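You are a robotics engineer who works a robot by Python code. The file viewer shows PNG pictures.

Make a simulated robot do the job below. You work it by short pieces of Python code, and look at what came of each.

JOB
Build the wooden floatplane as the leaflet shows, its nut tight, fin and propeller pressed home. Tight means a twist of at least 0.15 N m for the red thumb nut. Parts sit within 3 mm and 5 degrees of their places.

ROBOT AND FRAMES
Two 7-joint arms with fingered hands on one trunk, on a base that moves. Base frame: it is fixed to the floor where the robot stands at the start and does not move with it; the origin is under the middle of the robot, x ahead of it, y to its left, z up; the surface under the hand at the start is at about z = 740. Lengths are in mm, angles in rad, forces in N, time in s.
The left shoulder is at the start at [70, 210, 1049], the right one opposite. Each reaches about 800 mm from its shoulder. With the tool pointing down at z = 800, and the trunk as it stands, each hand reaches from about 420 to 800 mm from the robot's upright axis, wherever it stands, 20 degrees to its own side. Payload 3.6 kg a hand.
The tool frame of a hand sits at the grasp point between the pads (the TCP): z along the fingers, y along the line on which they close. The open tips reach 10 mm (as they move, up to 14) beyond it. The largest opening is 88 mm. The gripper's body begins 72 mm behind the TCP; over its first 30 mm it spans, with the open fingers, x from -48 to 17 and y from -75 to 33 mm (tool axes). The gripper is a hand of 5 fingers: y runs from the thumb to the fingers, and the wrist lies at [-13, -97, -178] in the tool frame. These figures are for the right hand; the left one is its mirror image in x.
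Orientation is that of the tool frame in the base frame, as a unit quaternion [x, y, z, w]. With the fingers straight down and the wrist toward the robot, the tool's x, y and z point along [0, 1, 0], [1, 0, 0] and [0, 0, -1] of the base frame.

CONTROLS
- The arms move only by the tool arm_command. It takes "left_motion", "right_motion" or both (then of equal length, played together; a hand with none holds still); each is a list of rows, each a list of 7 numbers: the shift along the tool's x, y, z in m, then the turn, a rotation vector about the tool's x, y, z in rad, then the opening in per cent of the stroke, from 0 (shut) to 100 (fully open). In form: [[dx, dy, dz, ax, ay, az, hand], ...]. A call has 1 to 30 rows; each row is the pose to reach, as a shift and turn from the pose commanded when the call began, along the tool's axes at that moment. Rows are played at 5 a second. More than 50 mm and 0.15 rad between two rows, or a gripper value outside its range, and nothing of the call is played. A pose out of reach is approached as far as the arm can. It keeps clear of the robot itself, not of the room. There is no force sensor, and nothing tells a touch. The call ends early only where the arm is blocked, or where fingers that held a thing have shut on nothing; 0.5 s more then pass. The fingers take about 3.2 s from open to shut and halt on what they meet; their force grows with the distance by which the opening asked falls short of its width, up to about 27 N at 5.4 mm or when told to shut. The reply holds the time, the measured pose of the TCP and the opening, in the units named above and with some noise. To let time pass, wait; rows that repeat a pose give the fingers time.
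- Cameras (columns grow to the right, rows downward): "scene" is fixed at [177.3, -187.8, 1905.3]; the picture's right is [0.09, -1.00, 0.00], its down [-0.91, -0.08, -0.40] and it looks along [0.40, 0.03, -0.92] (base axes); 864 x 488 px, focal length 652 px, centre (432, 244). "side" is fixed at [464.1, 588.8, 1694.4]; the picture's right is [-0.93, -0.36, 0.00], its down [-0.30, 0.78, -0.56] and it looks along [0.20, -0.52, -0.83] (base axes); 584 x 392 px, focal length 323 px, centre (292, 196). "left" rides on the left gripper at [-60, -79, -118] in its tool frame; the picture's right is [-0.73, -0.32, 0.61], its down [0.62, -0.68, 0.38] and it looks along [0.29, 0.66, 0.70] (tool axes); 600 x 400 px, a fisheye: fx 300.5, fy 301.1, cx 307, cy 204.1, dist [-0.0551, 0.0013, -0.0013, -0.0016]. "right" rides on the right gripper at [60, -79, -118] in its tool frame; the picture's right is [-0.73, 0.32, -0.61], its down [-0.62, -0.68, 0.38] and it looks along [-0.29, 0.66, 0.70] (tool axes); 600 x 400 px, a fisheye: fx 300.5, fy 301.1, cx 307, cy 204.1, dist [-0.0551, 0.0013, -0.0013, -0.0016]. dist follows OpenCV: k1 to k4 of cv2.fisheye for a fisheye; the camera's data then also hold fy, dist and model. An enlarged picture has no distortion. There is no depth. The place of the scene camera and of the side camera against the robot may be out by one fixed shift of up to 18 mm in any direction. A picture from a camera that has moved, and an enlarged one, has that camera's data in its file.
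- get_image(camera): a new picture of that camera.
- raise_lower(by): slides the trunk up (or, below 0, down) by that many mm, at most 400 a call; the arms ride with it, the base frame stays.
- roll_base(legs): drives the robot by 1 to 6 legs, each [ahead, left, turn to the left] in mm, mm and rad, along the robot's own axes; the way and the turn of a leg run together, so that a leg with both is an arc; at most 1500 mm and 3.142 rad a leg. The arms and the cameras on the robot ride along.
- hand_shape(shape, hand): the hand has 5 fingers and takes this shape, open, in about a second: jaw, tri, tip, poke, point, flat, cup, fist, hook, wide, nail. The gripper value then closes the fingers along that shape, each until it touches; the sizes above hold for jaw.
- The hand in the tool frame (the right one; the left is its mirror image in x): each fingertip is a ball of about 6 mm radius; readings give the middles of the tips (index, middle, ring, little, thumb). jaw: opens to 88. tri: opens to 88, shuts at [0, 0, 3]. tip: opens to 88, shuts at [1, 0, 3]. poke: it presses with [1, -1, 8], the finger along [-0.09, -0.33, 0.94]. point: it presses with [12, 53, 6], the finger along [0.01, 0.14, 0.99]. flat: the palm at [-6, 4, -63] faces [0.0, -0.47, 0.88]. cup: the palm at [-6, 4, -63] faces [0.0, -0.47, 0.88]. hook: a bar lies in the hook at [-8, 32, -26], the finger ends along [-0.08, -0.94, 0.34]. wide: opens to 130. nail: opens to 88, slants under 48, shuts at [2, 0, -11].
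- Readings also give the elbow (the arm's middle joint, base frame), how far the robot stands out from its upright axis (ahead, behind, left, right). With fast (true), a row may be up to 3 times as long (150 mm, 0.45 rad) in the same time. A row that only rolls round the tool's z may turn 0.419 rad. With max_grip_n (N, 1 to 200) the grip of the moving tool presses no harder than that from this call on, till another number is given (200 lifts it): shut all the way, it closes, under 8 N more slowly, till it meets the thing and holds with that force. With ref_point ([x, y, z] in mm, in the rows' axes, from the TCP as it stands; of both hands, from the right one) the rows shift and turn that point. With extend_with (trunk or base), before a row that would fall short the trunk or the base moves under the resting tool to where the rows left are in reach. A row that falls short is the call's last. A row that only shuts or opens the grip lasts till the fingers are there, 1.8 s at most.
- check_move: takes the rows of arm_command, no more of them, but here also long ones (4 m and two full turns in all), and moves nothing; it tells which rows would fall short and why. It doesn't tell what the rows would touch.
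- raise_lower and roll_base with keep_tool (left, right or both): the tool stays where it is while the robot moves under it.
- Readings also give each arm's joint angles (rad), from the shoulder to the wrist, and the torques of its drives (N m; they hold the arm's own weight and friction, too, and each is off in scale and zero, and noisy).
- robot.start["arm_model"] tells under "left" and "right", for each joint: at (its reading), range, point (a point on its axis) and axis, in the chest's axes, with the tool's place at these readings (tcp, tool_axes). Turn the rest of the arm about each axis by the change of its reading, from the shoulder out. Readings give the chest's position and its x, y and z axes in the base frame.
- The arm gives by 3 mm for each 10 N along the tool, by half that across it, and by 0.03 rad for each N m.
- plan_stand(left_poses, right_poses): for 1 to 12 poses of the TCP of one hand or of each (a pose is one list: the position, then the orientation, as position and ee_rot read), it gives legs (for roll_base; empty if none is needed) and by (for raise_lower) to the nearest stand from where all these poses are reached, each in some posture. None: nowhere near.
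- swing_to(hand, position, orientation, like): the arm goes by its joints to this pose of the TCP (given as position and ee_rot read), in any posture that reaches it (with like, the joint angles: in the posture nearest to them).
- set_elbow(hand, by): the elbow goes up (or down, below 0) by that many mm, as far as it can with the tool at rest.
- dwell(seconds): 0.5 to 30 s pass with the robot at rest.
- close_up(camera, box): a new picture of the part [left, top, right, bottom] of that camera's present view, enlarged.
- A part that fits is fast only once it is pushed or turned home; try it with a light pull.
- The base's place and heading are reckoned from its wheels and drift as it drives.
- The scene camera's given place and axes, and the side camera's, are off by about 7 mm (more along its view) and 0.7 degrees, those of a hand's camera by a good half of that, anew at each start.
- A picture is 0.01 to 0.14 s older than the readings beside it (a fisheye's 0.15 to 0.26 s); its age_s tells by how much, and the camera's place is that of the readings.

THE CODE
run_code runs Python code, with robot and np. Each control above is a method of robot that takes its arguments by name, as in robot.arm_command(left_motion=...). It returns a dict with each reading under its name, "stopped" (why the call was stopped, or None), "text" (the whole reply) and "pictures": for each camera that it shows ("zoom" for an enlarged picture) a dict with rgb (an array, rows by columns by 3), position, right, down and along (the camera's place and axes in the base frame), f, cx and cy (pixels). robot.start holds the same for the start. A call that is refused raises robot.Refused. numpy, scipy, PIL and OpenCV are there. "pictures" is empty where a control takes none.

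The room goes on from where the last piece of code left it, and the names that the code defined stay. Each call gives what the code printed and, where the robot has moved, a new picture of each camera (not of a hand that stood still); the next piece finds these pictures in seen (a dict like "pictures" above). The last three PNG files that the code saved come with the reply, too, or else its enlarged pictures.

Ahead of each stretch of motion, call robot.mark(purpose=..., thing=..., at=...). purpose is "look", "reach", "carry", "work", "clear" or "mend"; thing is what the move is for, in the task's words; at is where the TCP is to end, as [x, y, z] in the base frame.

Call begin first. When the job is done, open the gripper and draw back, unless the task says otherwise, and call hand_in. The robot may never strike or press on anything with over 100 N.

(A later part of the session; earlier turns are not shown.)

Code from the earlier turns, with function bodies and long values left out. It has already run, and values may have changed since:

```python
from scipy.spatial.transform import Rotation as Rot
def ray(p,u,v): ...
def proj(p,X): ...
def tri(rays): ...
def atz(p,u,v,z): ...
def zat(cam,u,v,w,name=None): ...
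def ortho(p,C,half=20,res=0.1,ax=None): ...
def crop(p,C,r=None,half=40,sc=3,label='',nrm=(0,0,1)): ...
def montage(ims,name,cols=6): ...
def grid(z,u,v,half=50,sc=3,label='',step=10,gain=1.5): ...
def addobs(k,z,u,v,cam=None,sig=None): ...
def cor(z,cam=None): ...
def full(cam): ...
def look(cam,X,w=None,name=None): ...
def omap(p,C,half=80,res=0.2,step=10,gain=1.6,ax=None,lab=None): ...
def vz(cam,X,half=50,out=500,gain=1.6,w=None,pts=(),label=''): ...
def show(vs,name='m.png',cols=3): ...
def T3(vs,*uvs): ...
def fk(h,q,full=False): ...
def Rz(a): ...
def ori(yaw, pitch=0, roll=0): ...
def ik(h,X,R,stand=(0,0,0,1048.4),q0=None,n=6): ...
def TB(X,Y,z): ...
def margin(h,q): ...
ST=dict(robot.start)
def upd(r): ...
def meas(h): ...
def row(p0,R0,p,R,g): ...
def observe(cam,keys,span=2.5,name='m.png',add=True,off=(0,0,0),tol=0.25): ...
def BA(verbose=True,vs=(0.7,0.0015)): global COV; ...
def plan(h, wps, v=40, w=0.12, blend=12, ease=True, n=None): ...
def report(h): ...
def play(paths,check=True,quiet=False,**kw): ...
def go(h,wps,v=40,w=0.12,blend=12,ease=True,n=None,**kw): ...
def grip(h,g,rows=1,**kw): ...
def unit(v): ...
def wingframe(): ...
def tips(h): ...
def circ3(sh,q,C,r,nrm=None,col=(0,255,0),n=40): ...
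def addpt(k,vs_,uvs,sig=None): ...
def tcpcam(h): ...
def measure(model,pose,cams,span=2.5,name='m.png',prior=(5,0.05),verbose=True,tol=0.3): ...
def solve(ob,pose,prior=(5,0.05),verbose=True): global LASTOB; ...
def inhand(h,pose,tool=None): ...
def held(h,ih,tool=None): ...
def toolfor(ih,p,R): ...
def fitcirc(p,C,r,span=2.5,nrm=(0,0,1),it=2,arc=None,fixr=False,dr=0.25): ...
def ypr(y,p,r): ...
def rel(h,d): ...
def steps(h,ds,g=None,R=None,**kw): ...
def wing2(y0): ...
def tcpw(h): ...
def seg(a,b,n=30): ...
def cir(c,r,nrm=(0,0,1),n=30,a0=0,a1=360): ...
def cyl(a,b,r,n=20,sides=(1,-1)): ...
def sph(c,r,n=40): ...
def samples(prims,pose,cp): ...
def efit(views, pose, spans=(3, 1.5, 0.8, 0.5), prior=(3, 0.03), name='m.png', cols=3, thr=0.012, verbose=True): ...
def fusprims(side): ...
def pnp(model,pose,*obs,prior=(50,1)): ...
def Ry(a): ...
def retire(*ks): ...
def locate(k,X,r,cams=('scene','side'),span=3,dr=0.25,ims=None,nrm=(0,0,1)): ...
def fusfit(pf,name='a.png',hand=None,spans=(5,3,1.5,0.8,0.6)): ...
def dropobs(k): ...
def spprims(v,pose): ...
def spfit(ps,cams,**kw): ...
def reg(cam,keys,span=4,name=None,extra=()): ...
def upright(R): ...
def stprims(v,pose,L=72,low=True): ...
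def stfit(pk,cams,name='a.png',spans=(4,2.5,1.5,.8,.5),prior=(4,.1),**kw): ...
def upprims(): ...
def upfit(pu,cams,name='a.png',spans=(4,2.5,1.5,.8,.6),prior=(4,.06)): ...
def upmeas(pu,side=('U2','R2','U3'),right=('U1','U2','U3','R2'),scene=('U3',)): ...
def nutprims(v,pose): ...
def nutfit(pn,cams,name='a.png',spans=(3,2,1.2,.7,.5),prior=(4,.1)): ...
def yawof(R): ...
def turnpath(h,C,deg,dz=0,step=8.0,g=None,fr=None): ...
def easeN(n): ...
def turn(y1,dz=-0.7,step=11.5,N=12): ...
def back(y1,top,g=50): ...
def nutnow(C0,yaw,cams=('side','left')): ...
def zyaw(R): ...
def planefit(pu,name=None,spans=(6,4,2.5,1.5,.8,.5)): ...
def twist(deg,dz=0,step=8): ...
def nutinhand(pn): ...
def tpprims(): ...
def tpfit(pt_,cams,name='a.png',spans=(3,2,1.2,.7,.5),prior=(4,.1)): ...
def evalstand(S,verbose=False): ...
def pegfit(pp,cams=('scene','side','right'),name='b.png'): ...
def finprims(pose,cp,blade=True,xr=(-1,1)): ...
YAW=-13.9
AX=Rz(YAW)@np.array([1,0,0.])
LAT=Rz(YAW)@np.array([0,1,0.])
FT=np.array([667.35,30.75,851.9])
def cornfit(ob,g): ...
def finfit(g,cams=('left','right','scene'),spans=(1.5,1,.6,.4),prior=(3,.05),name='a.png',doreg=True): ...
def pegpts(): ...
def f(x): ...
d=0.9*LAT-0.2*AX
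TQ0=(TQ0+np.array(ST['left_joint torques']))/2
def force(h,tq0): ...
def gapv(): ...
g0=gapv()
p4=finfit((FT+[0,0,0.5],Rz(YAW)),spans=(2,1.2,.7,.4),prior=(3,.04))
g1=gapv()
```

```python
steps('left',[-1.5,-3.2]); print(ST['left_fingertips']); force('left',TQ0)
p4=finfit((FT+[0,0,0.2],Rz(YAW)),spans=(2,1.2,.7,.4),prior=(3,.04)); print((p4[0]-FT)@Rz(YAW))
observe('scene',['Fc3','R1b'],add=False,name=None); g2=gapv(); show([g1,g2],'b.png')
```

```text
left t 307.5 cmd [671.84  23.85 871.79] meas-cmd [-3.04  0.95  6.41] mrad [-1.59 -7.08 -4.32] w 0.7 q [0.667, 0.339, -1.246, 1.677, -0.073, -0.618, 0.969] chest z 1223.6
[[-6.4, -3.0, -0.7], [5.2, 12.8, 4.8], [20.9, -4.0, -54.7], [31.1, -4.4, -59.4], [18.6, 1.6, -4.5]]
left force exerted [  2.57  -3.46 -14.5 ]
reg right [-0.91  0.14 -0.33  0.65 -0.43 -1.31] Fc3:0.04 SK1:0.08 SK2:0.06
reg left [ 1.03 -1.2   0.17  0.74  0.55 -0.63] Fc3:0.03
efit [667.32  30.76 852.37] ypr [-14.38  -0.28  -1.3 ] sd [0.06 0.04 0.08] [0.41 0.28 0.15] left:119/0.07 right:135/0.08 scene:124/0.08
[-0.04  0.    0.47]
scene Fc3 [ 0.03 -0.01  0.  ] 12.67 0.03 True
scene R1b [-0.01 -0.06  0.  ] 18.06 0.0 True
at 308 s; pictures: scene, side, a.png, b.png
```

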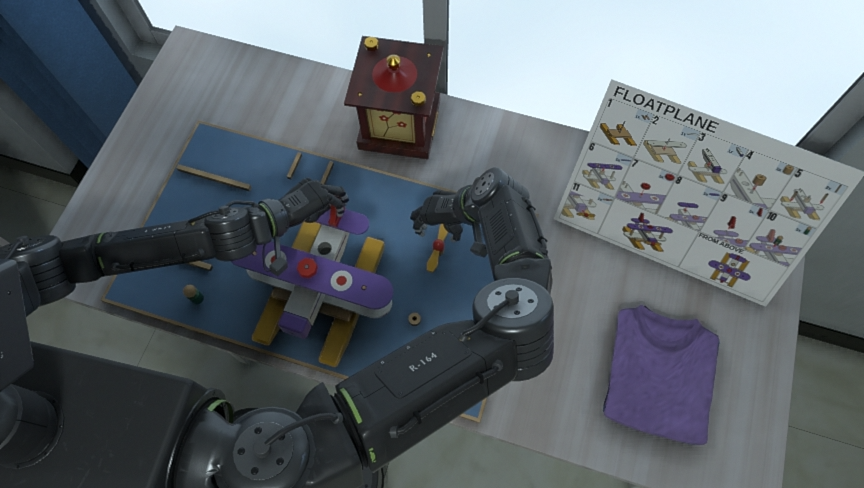

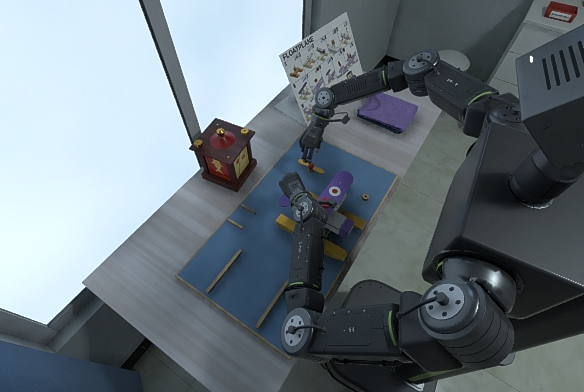

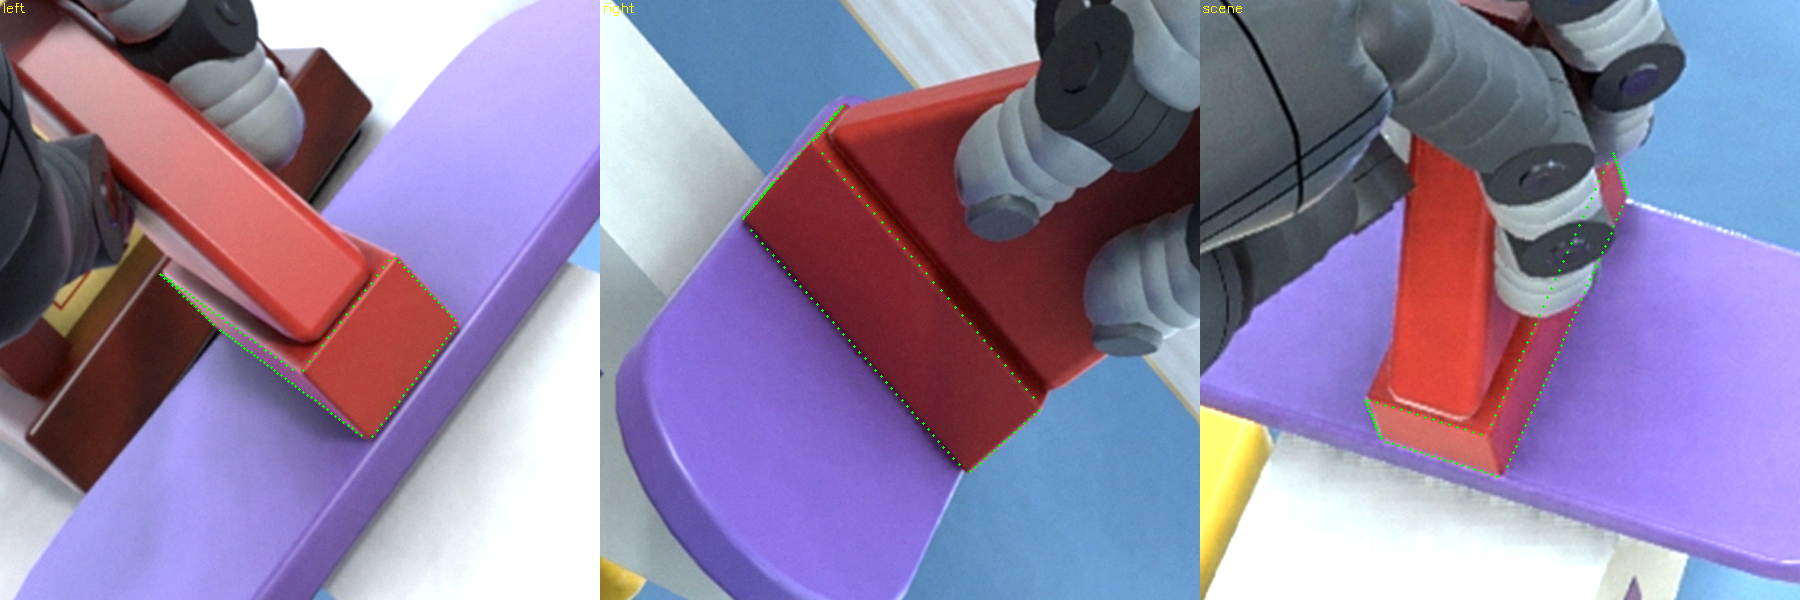

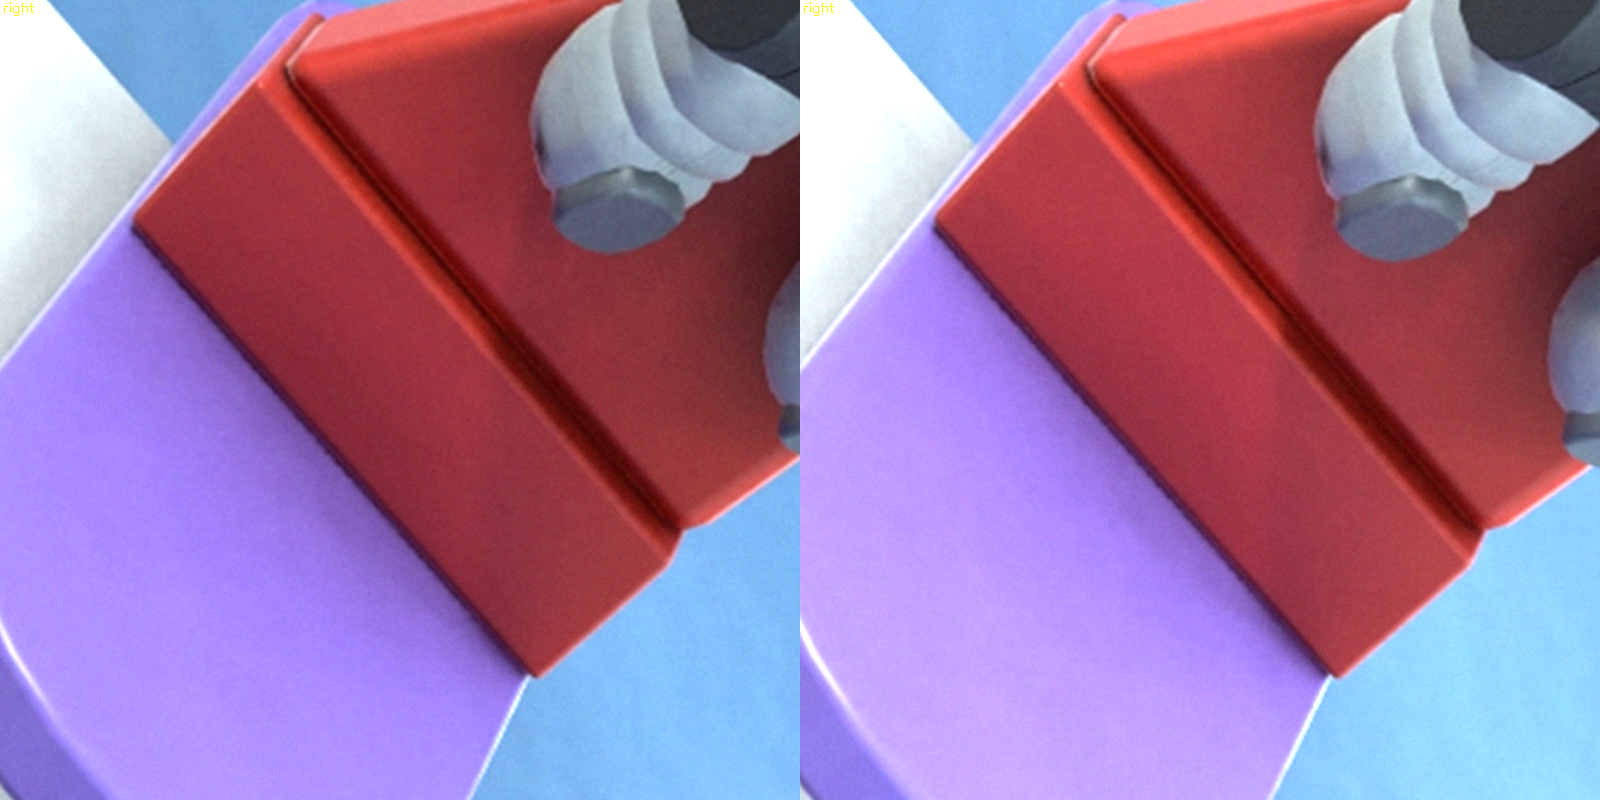

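```python
robot.mark(purpose='work',thing='fin',at=rel('left',[0,0,8]).tolist())
steps('left',[3,6,8.2]); print(ST['left_fingertips']); force('left',TQ0)
observe('scene',['Fc3','R1b'],add=False,name=None)
p4=finfit((FT+[0,0,0.8],Rz(YAW)),spans=(2,1.2,.7,.4),prior=(3,.04)); print((p4[0]-FT)@Rz(YAW))
g3=gapv(); show([g2,g3],'b.png')
```

```text
left t 308.5 cmd [671.84  23.85 879.99] meas-cmd [-2.74 -0.25  0.11] mrad [ 3.12  2.21 -1.78] w 0.5 q [0.679, 0.344, -1.26, 1.684, -0.07, -0.63, 0.986] chest z 1224.8
[[-6.2, -4.4, -0.3], [5.0, 11.4, 4.7], [20.9, -4.0, -54.7], [31.1, -4.4, -59.4], [18.6, 1.6, -4.5]]
left force exerted [ 2.77 -1.26  1.62]
scene Fc3 [ 0.03 -0.02  0.  ] 12.68 0.03 True
scene R1b [-0.   -0.05  0.  ] 18.06 0.02 True
reg right [-0.29  0.98 -0.15 -0.5   0.3  -1.02] Fc3:0.03 SK1:0.13 SK2:0.07
reg left [ 1.44 -1.04 -0.04  0.6   0.82 -0.71] Fc3:0.04
efit [667.25  30.79 852.36] ypr [-14.27   0.02  -1.47] sd [0.06 0.04 0.08] [0.36 0.3  0.14] left:111/0.06 right:134/0.08 scene:131/0.07
[-0.11  0.01  0.46]
at 308 s; pictures: scene, side, a.png, b.png
```

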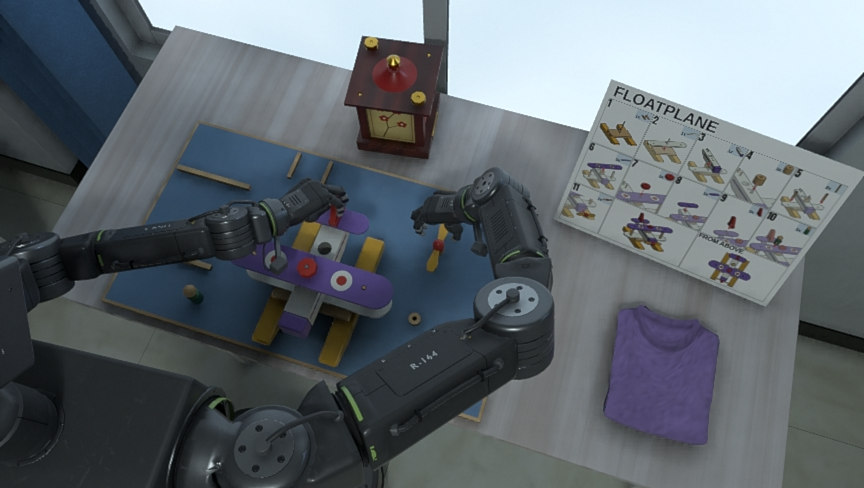

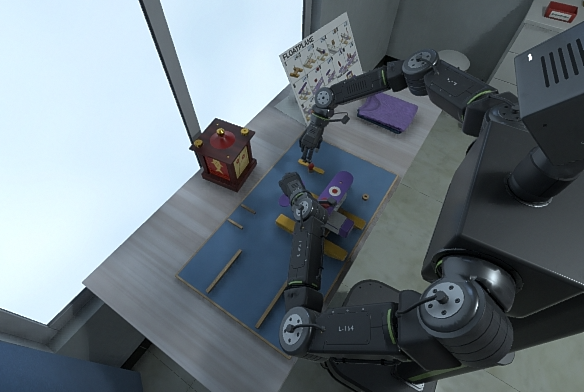

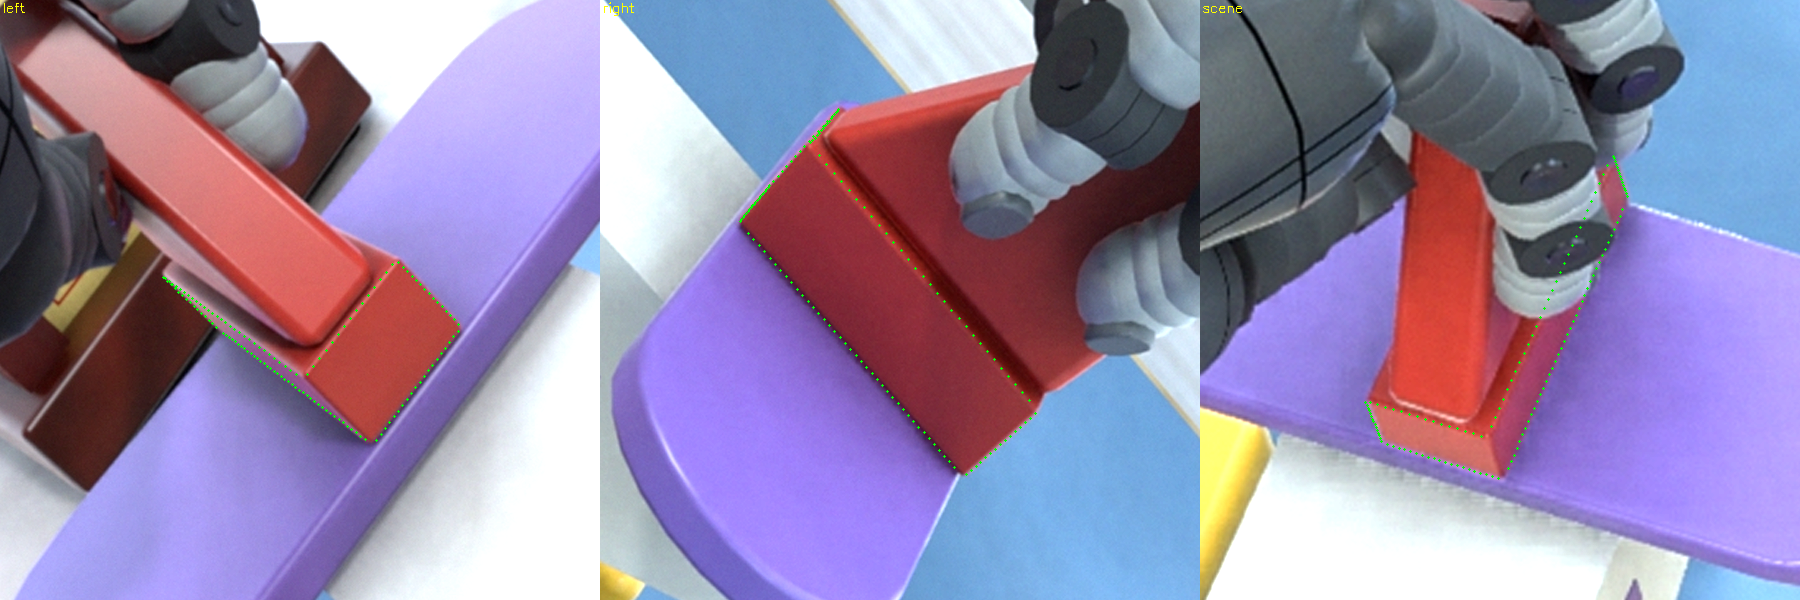

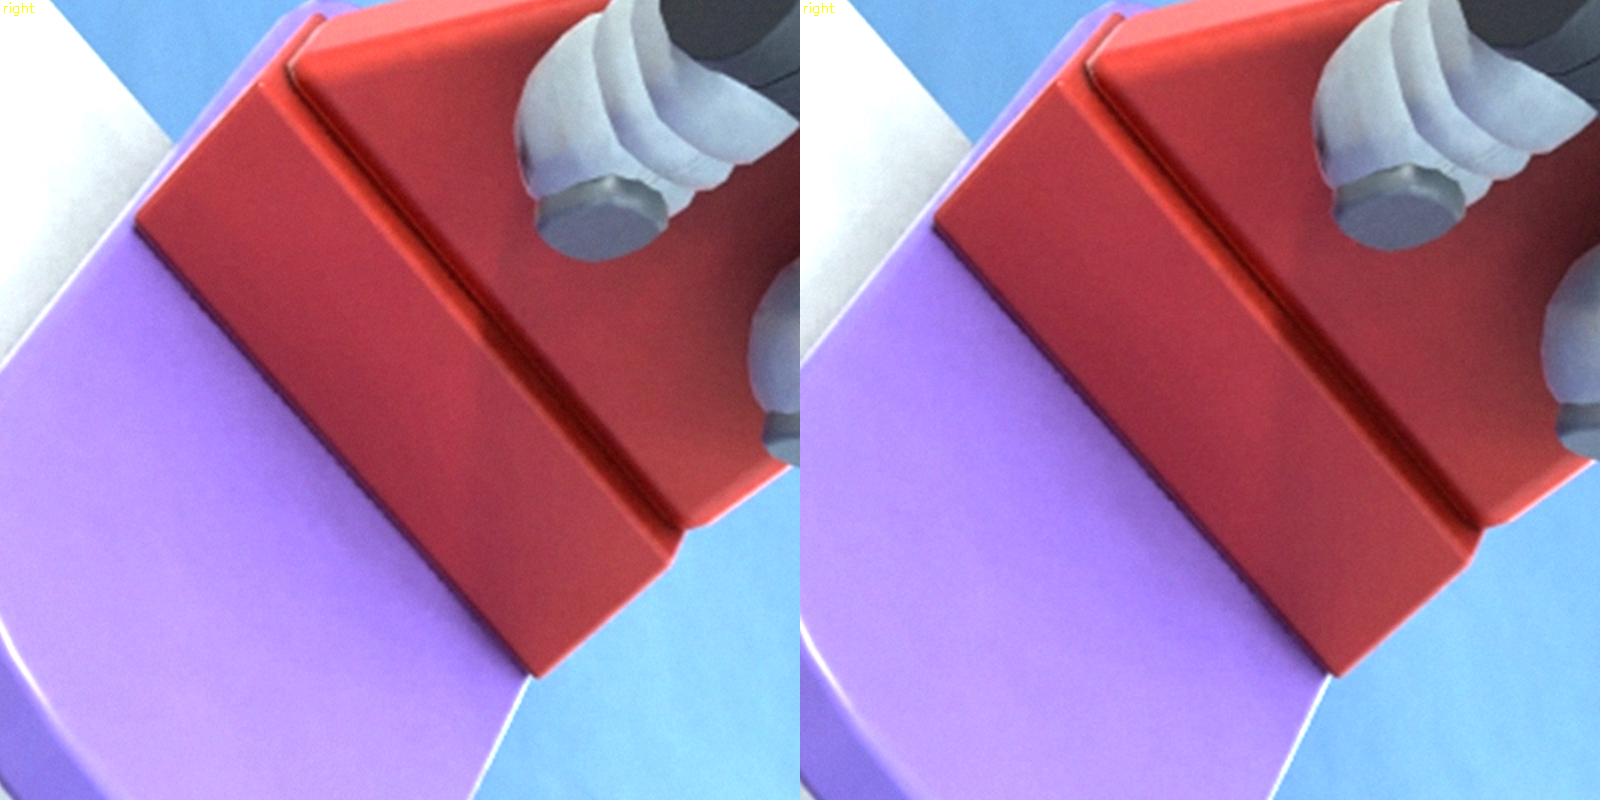

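```python
steps('left',[[-1,0.3,2.0]]); print(ST['left_fingertips']); force('left',TQ0)
observe('scene',['Fc3','R1b'],add=False,name=None)
reg('right',['SK1','SK2','Fc3'])
p4=finfit((FT+[0,0,0.8],Rz(YAW)),spans=(2,1.2,.7,.4),prior=(3,.04)); print((p4[0]-FT)@Rz(YAW))
g4=gapv(); show([g3,g4],'b.png')
```

```text
left t 309.0 cmd [670.84  24.15 881.99] meas-cmd [-1.44  0.35  1.31] mrad [ 1.33  1.49 -1.91] w 0.6 q [0.682, 0.349, -1.26, 1.696, -0.065, -0.635, 0.984] chest z 1225.0
[[-5.1, -3.4, -0.8], [4.7, 11.8, 5.5], [20.9, -4.0, -54.7], [31.1, -4.4, -59.4], [18.6, 1.6, -4.5]]
left force exerted [-2.67  3.53  2.09]
scene Fc3 [0.06 0.07 0.  ] 12.67 0.03 True
scene R1b [-0.02 -0.06  0.  ] 18.06 0.0 True
reg right [-0.44  0.86 -0.4  -0.37  0.42 -0.88] SK1:0.11 SK2:0.07 Fc3:0.03
reg right [-0.41  0.88 -0.38 -0.31  0.47 -0.99] Fc3:0.04 SK1:0.11 SK2:0.07
reg left [ 2.22 -0.84 -0.37  0.38  1.25 -0.87] Fc3:0.05
efit [667.57  30.71 852.4 ] ypr [-14.98  -0.03  -1.95] sd [0.05 0.06 0.07] [0.46 0.29 0.17] left:119/0.07 right:122/0.04 scene:100/0.21
[0.22 0.01 0.5 ]
at 309 s; pictures: scene, left, side, a.png, b.png
```

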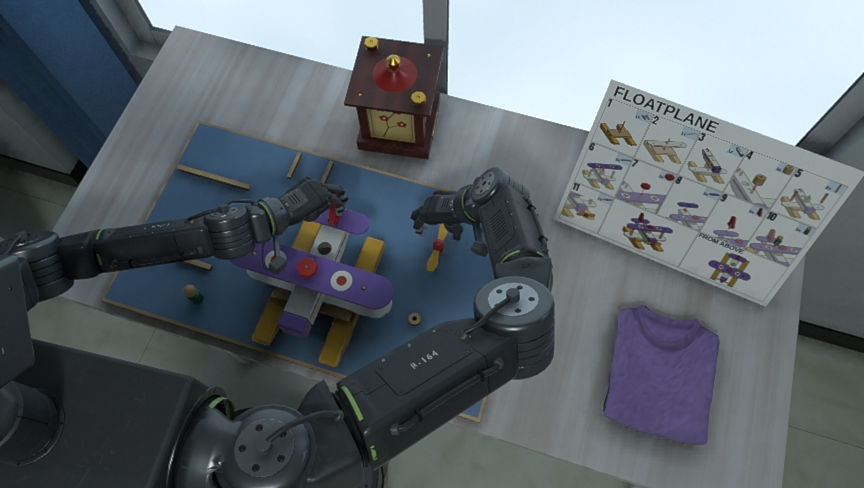

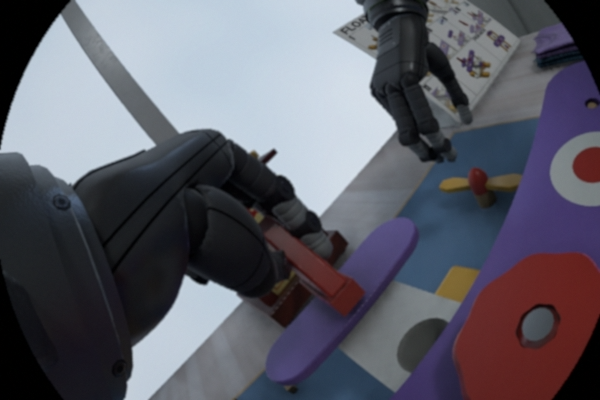

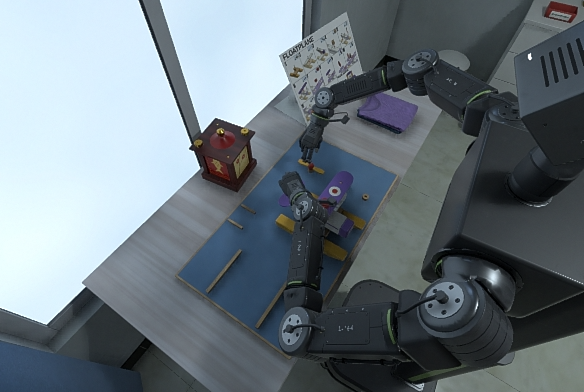

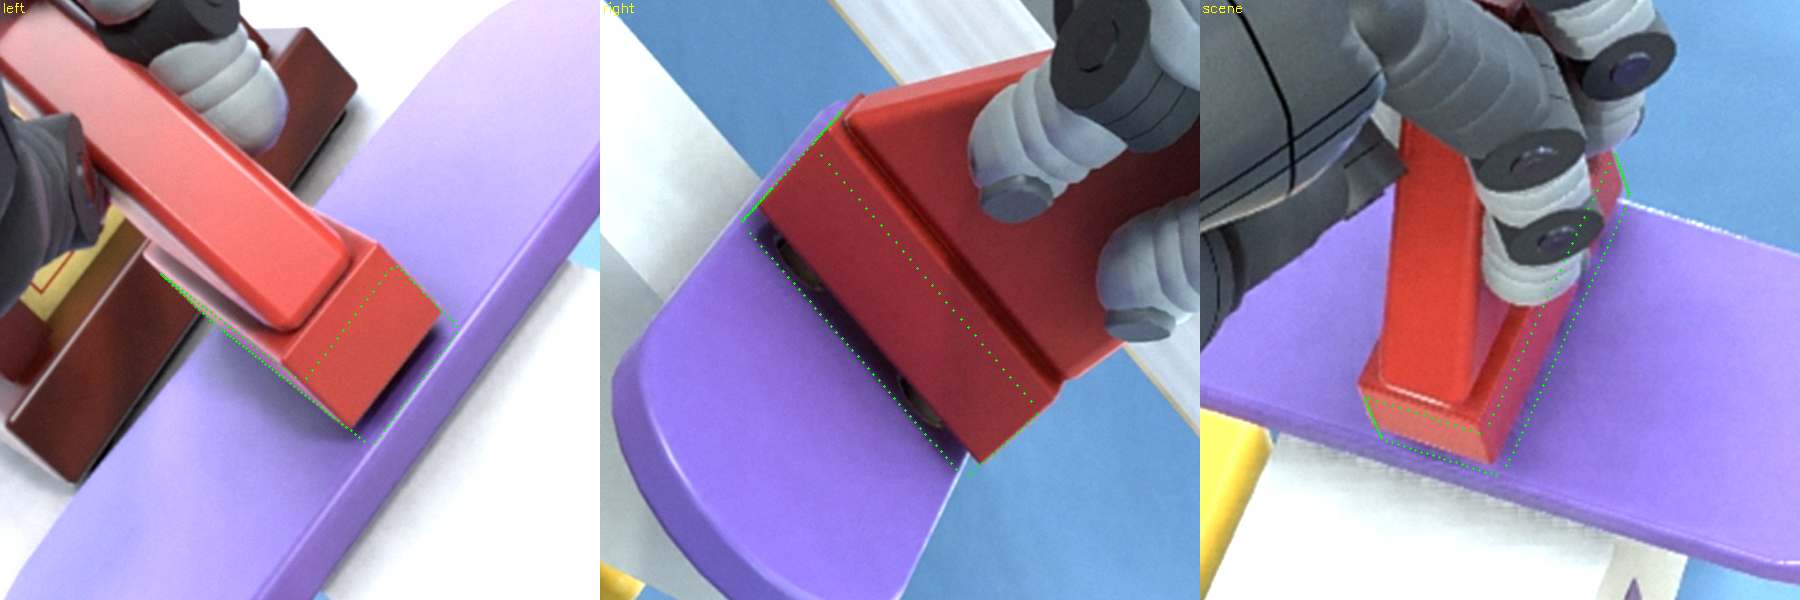

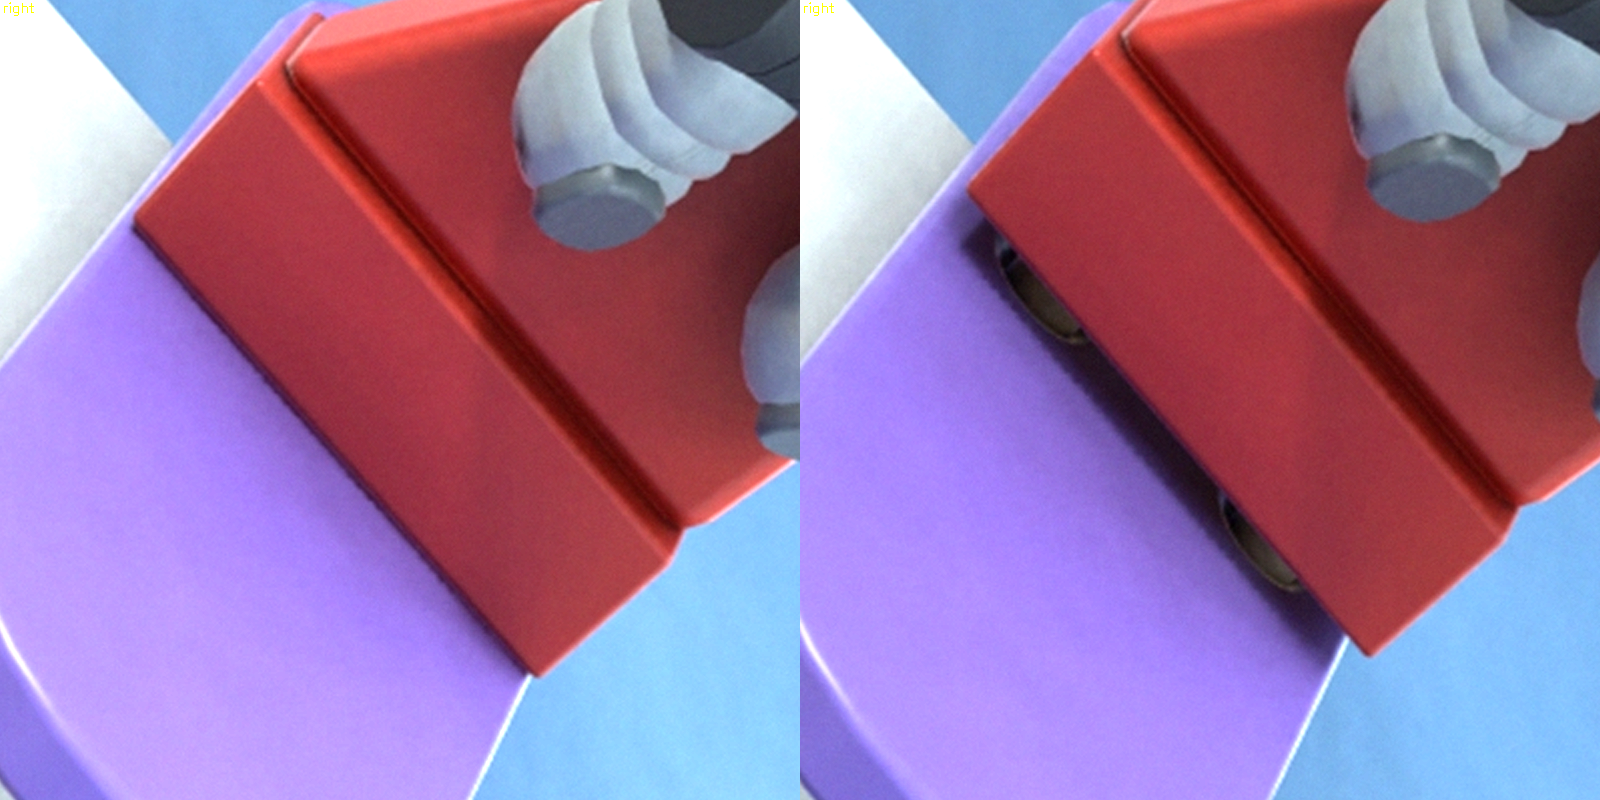

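```python
for i in range(4):
    r=robot.get_image(camera='right'); print(r.get('left_joint torques'),r.get('left_position'),r.get('clock'))
p4=finfit((FT+[0,0,3.5],Rz(YAW)),spans=(1.2,.7,.4),prior=(3,.04)); print((p4[0]-FT)@Rz(YAW))
x,R=tcpw('left'); print('tips in fin',((x+np.array(ST['left_fingertips'])@R.T)-p4[0])@p4[1]); print(TQ0)
```

```text
None None None
None None None
None None None
None None None
reg right [-0.47  0.86 -0.4  -0.4   0.61 -0.89] Fc3:0.03 SK1:0.11 SK2:0.07
reg left [ 2.76 -0.22  0.94 -0.11  0.85 -1.02] Fc3:0.08 R1b:0.05
efit [667.65  30.91 855.14] ypr [-15.11   0.06  -0.84] sd [0.05 0.05 0.08] [0.38 0.31 0.15] left:127/0.06 right:134/0.07 scene:122/0.12
[0.25 0.22 3.24]
left registered true-cmd [-3.02 -0.   -1.02] [ 2.77  1.8  -2.33]
tips in fin [[ -3.66  -9.47  25.05]
 [ 15.43  -9.66  26.56]
 [-11.75  29.34  69.88]
 [ -8.54  39.61  73.14]
 [ 11.11   9.6   29.33]]
[11.02 -1.9   4.9   5.1  -0.47  0.45  0.01]
at 309 s; pictures: a.png
```

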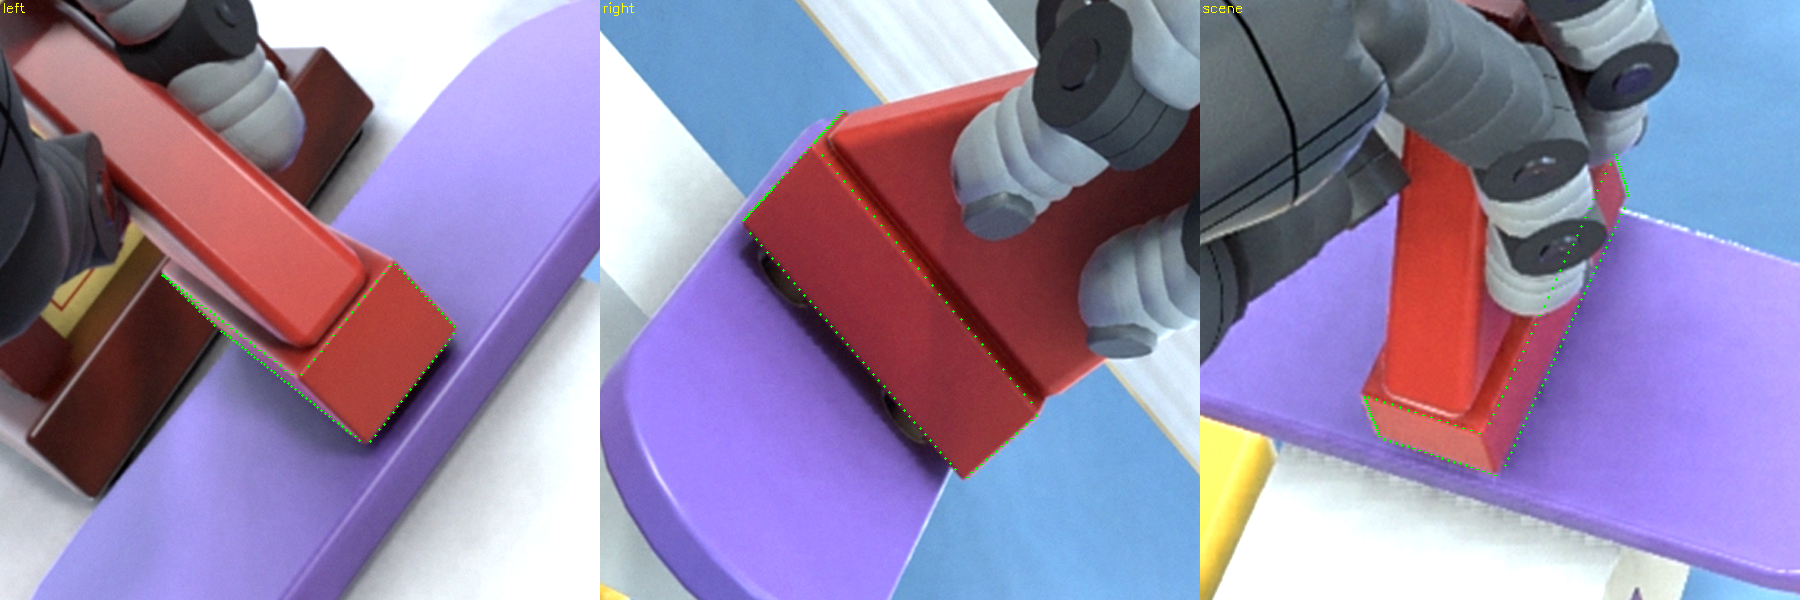

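```python
robot.mark(purpose='work',thing='fin',at=rel('left',[0,0,10]).tolist())
steps('left',[2.5,6,9,10.5]); print(ST['left_fingertips']); force('left',TQ0); TQU=np.array(ST['left_joint torques']); print(TQU-TQ0)
observe('scene',['Fc3','R1b'],add=False,name=None)
p4=finfit((FT+[0,0,13.5],Rz(YAW-1)),spans=(3,2,1.2,.7,.4),prior=(3,.04)); print((p4[0]-FT)@Rz(YAW))
```

```text
left t 310.3 cmd [670.84  24.15 892.49] meas-cmd [-1.64  0.75  1.41] mrad [ 2.19 -0.81 -3.18] w 0.6 q [0.7, 0.354, -1.26, 1.723, -0.038, -0.661, 0.974] chest z 1224.9
[[-5.1, -3.4, -0.8], [4.7, 11.8, 5.5], [20.9, -4.0, -54.7], [31.1, -4.4, -59.4], [18.6, 1.6, -4.5]]
left force exerted [-2.22  2.61  1.63]
[-0.12  0.23 -0.18  0.66 -0.01 -0.02  0.01]
scene Fc3 [0.1  0.11 0.  ] 12.67 0.03 True
scene R1b [ 0.01 -0.06  0.  ] 18.06 0.01 True
reg right [-0.36  0.9  -0.19 -0.42  0.41 -0.97] Fc3:0.04 SK1:0.13 SK2:0.08
reg left [ 0.44 -0.79  0.25  0.59  0.2  -0.43] Fc3:0.02
efit [667.61  30.92 866.7 ] ypr [-15.08   0.04  -2.09] sd [0.05 0.06 0.06] [0.42 0.23 0.16] left:114/0.09 right:133/0.02 scene:122/0.11
[ 0.21  0.22 14.8 ]
at 310 s; pictures: scene, left, side, a.png
```

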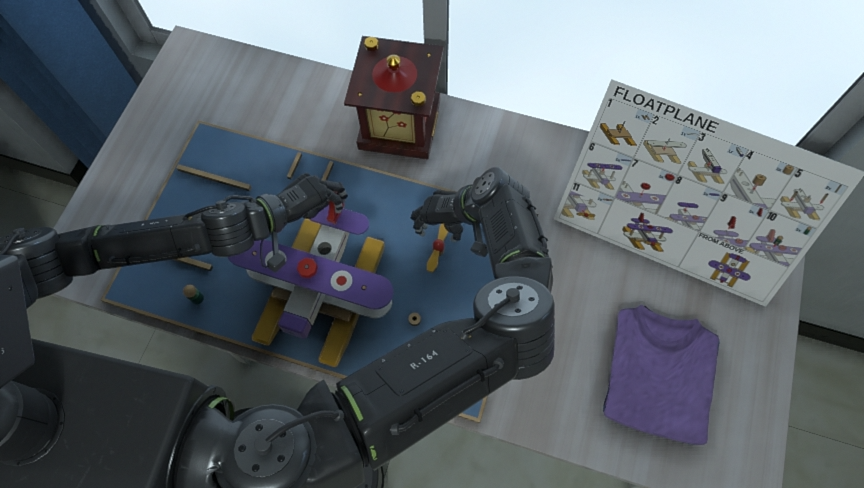

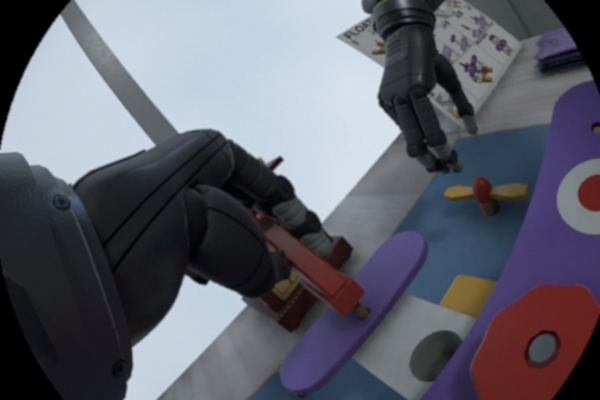

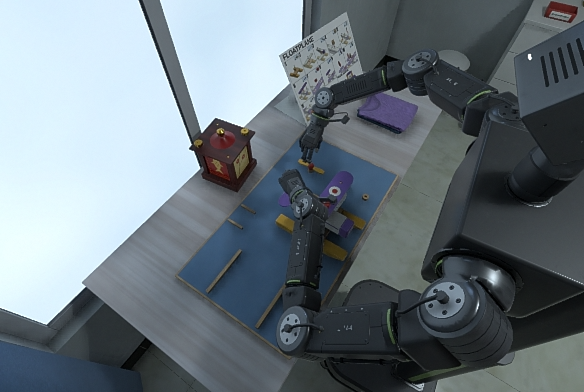

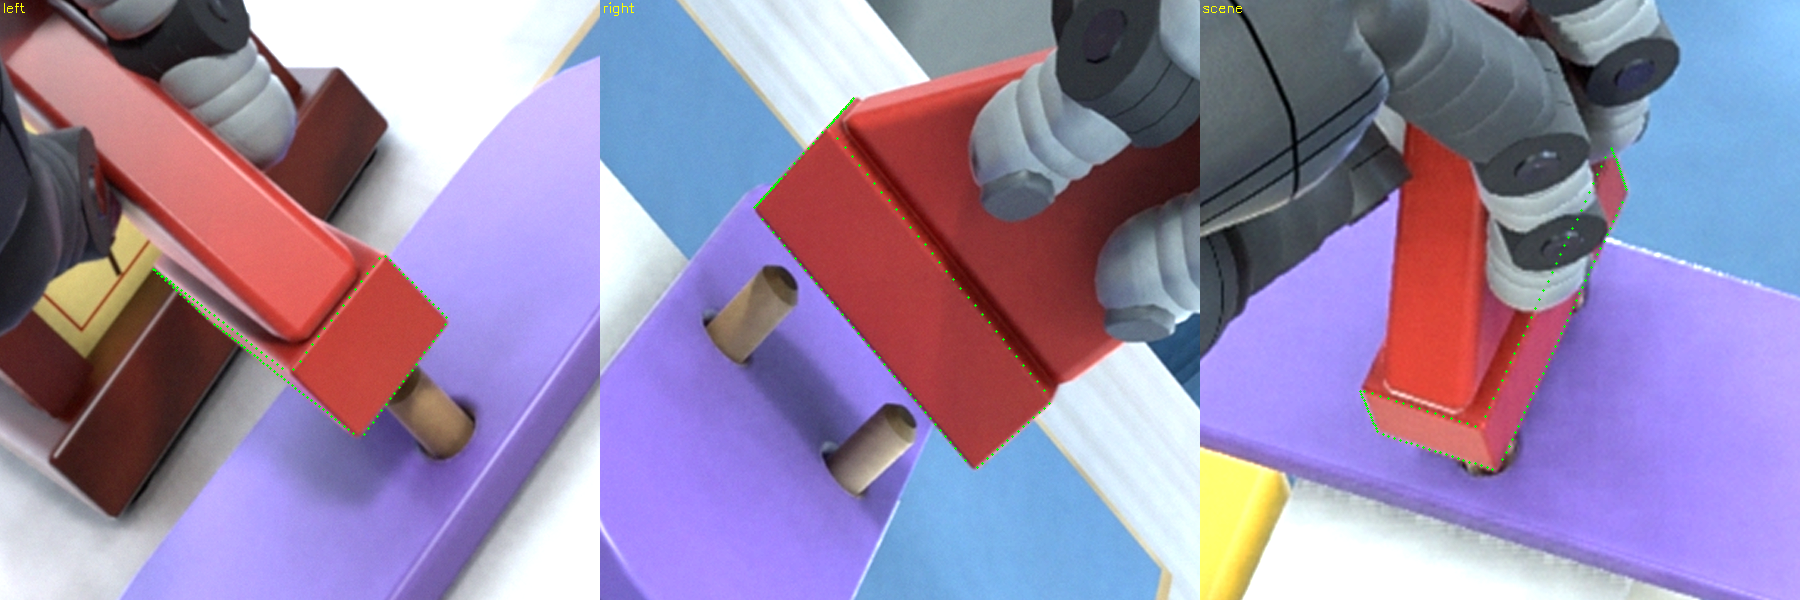

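```python
IHF=inhand('left',p4); RS=Rot.from_euler('ZYX',[-14.2,0,-1.2],degrees=True).as_matrix()
pt,Rt=toolfor(IHF,FT+[0,0.1,10.6],RS)
play({'left':[(pt+[0,0,2],Rt,0),(pt,Rt,0)]})
p4=finfit(held('left',IHF),spans=(2,1.2,.7,.4)); print((p4[0]-FT)@Rz(YAW)); print(np.array(ST['left_joint torques'])-TQ0)
```

```text
left t 310.9 cmd [670.57  23.76 888.21] meas-cmd [-1.37 -0.86  1.29] mrad [-3.04 -0.71 -0.96] w 0.6 q [0.686, 0.34, -1.255, 1.716, -0.068, -0.681, 0.977] chest z 1224.9
reg right [-0.32  0.9  -0.15 -0.39  0.24 -1.03] Fc3:0.03 SK1:0.13 SK2:0.07
reg left [ 0.69 -1.31  0.42  0.93  0.29 -0.64] Fc3:0.03
efit [667.03  29.54 863.91] ypr [-13.92  -0.28  -1.93] sd [0.07 0.08 0.07] [0.47 0.27 0.21] left:122/0.18 right:133/0.07 scene:130/0.13
[-0.02 -1.26 12.01]
[-0.34  0.77 -0.63 -0.03 -0.05  0.02  0.02]
at 311 s; pictures: scene, left, side, a.png
```

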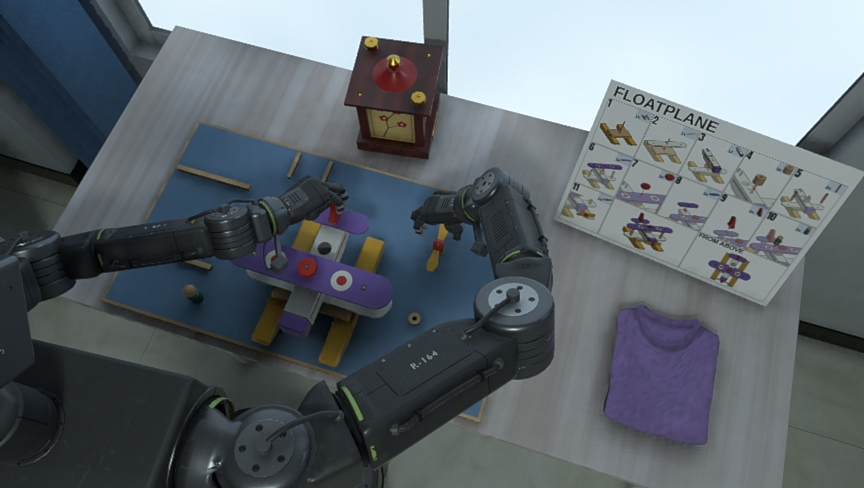

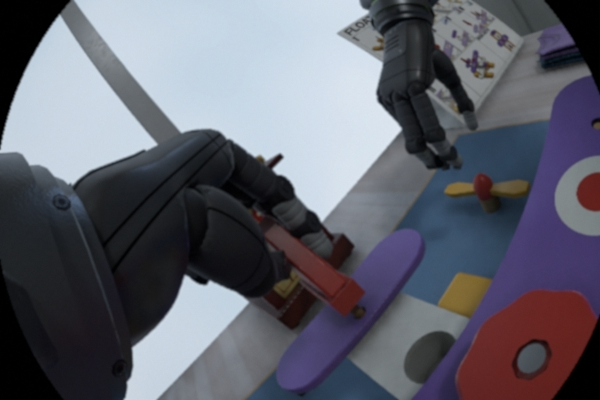

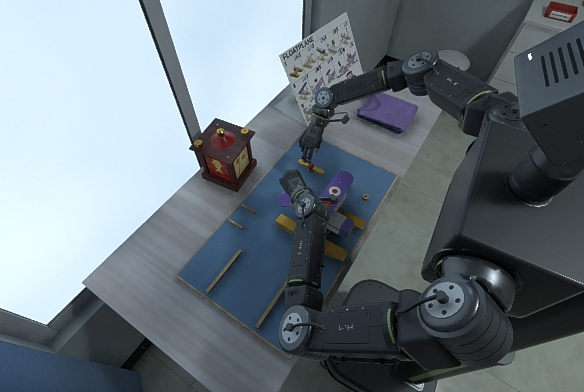

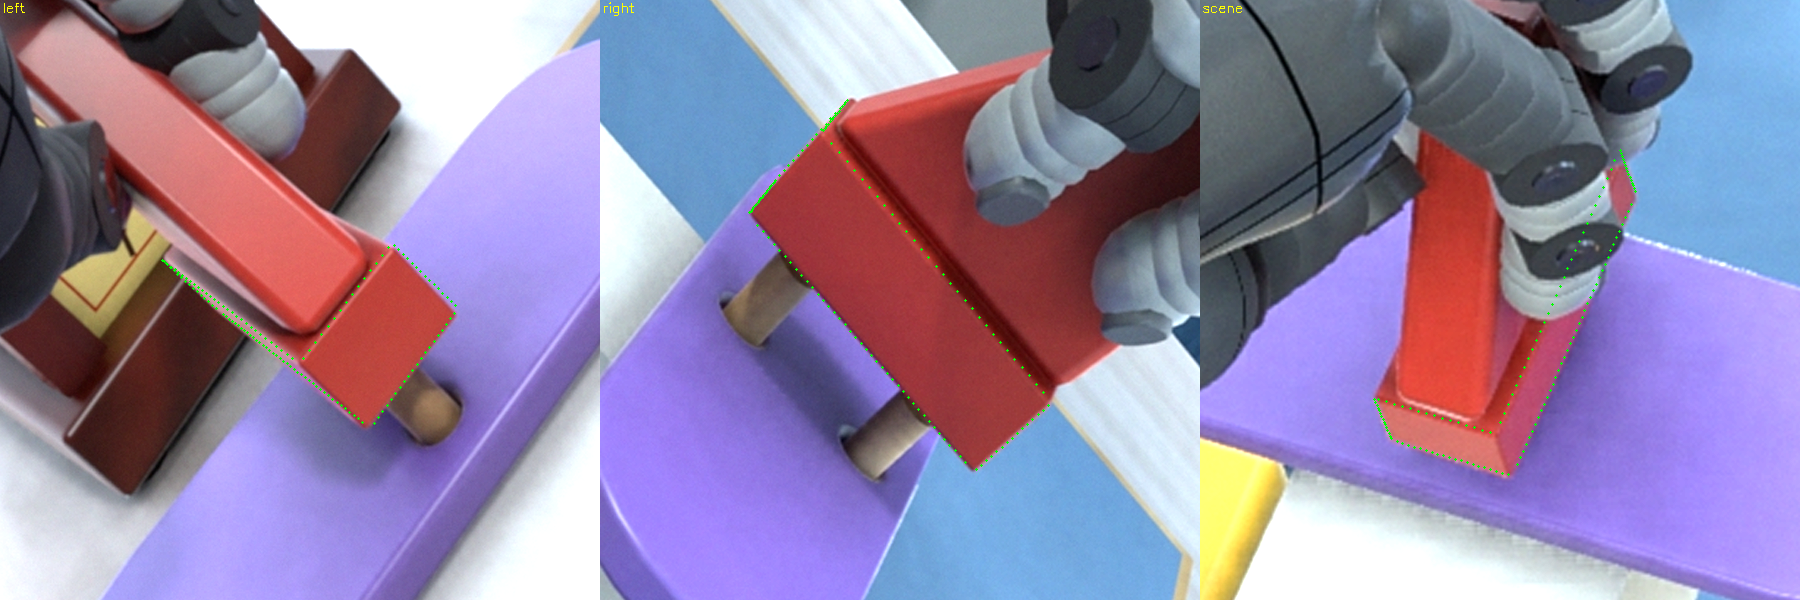

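```python
d=1.9*LAT-0.2*AX
steps('left',[d+[0,0,-1.2],d+[0,0,-2.6],d+[0,0,-4.5],d+[0,0,-7],d+[0,0,-8.8]]); print(ST['left_fingertips'])
p4=finfit((FT+[0,0,3.2],RS),spans=(1.2,.7,.4),prior=(3,.04)); print((p4[0]-FT)@Rz(YAW)); TQ1=np.array(ST['left_joint torques']); print(TQ1-TQ0)
g5=gapv(); show([g4,g5],'b.png')
```

```text
left t 312.3 cmd [670.83  25.65 879.41] meas-cmd [-1.23 -0.25  1.79] mrad [-3.04 -0.71 -0.96] w 0.6 q [0.668, 0.339, -1.251, 1.691, -0.087, -0.653, 0.981] chest z 1224.9
[[-5.1, -3.4, -0.8], [4.7, 11.8, 5.5], [20.9, -4.0, -54.7], [31.1, -4.4, -59.4], [18.6, 1.6, -4.5]]
reg right [-0.46  0.87 -0.2  -0.58  0.4  -0.84] Fc3:0.03 SK1:0.11 SK2:0.07
reg left [ 2.29 -1.04 -0.28  0.52  1.21 -0.89] Fc3:0.05
efit [667.64  31.49 854.62] ypr [-14.34  -0.56  -0.51] sd [0.05 0.05 0.1 ] [0.51 0.3  0.16] left:100/0.05 right:135/0.07 scene:124/0.13
[0.11 0.79 2.72]
[-0.11  0.47  0.04 -0.38 -0.03 -0.07 -0.06]
at 312 s; pictures: scene, left, side, a.png, b.png
```

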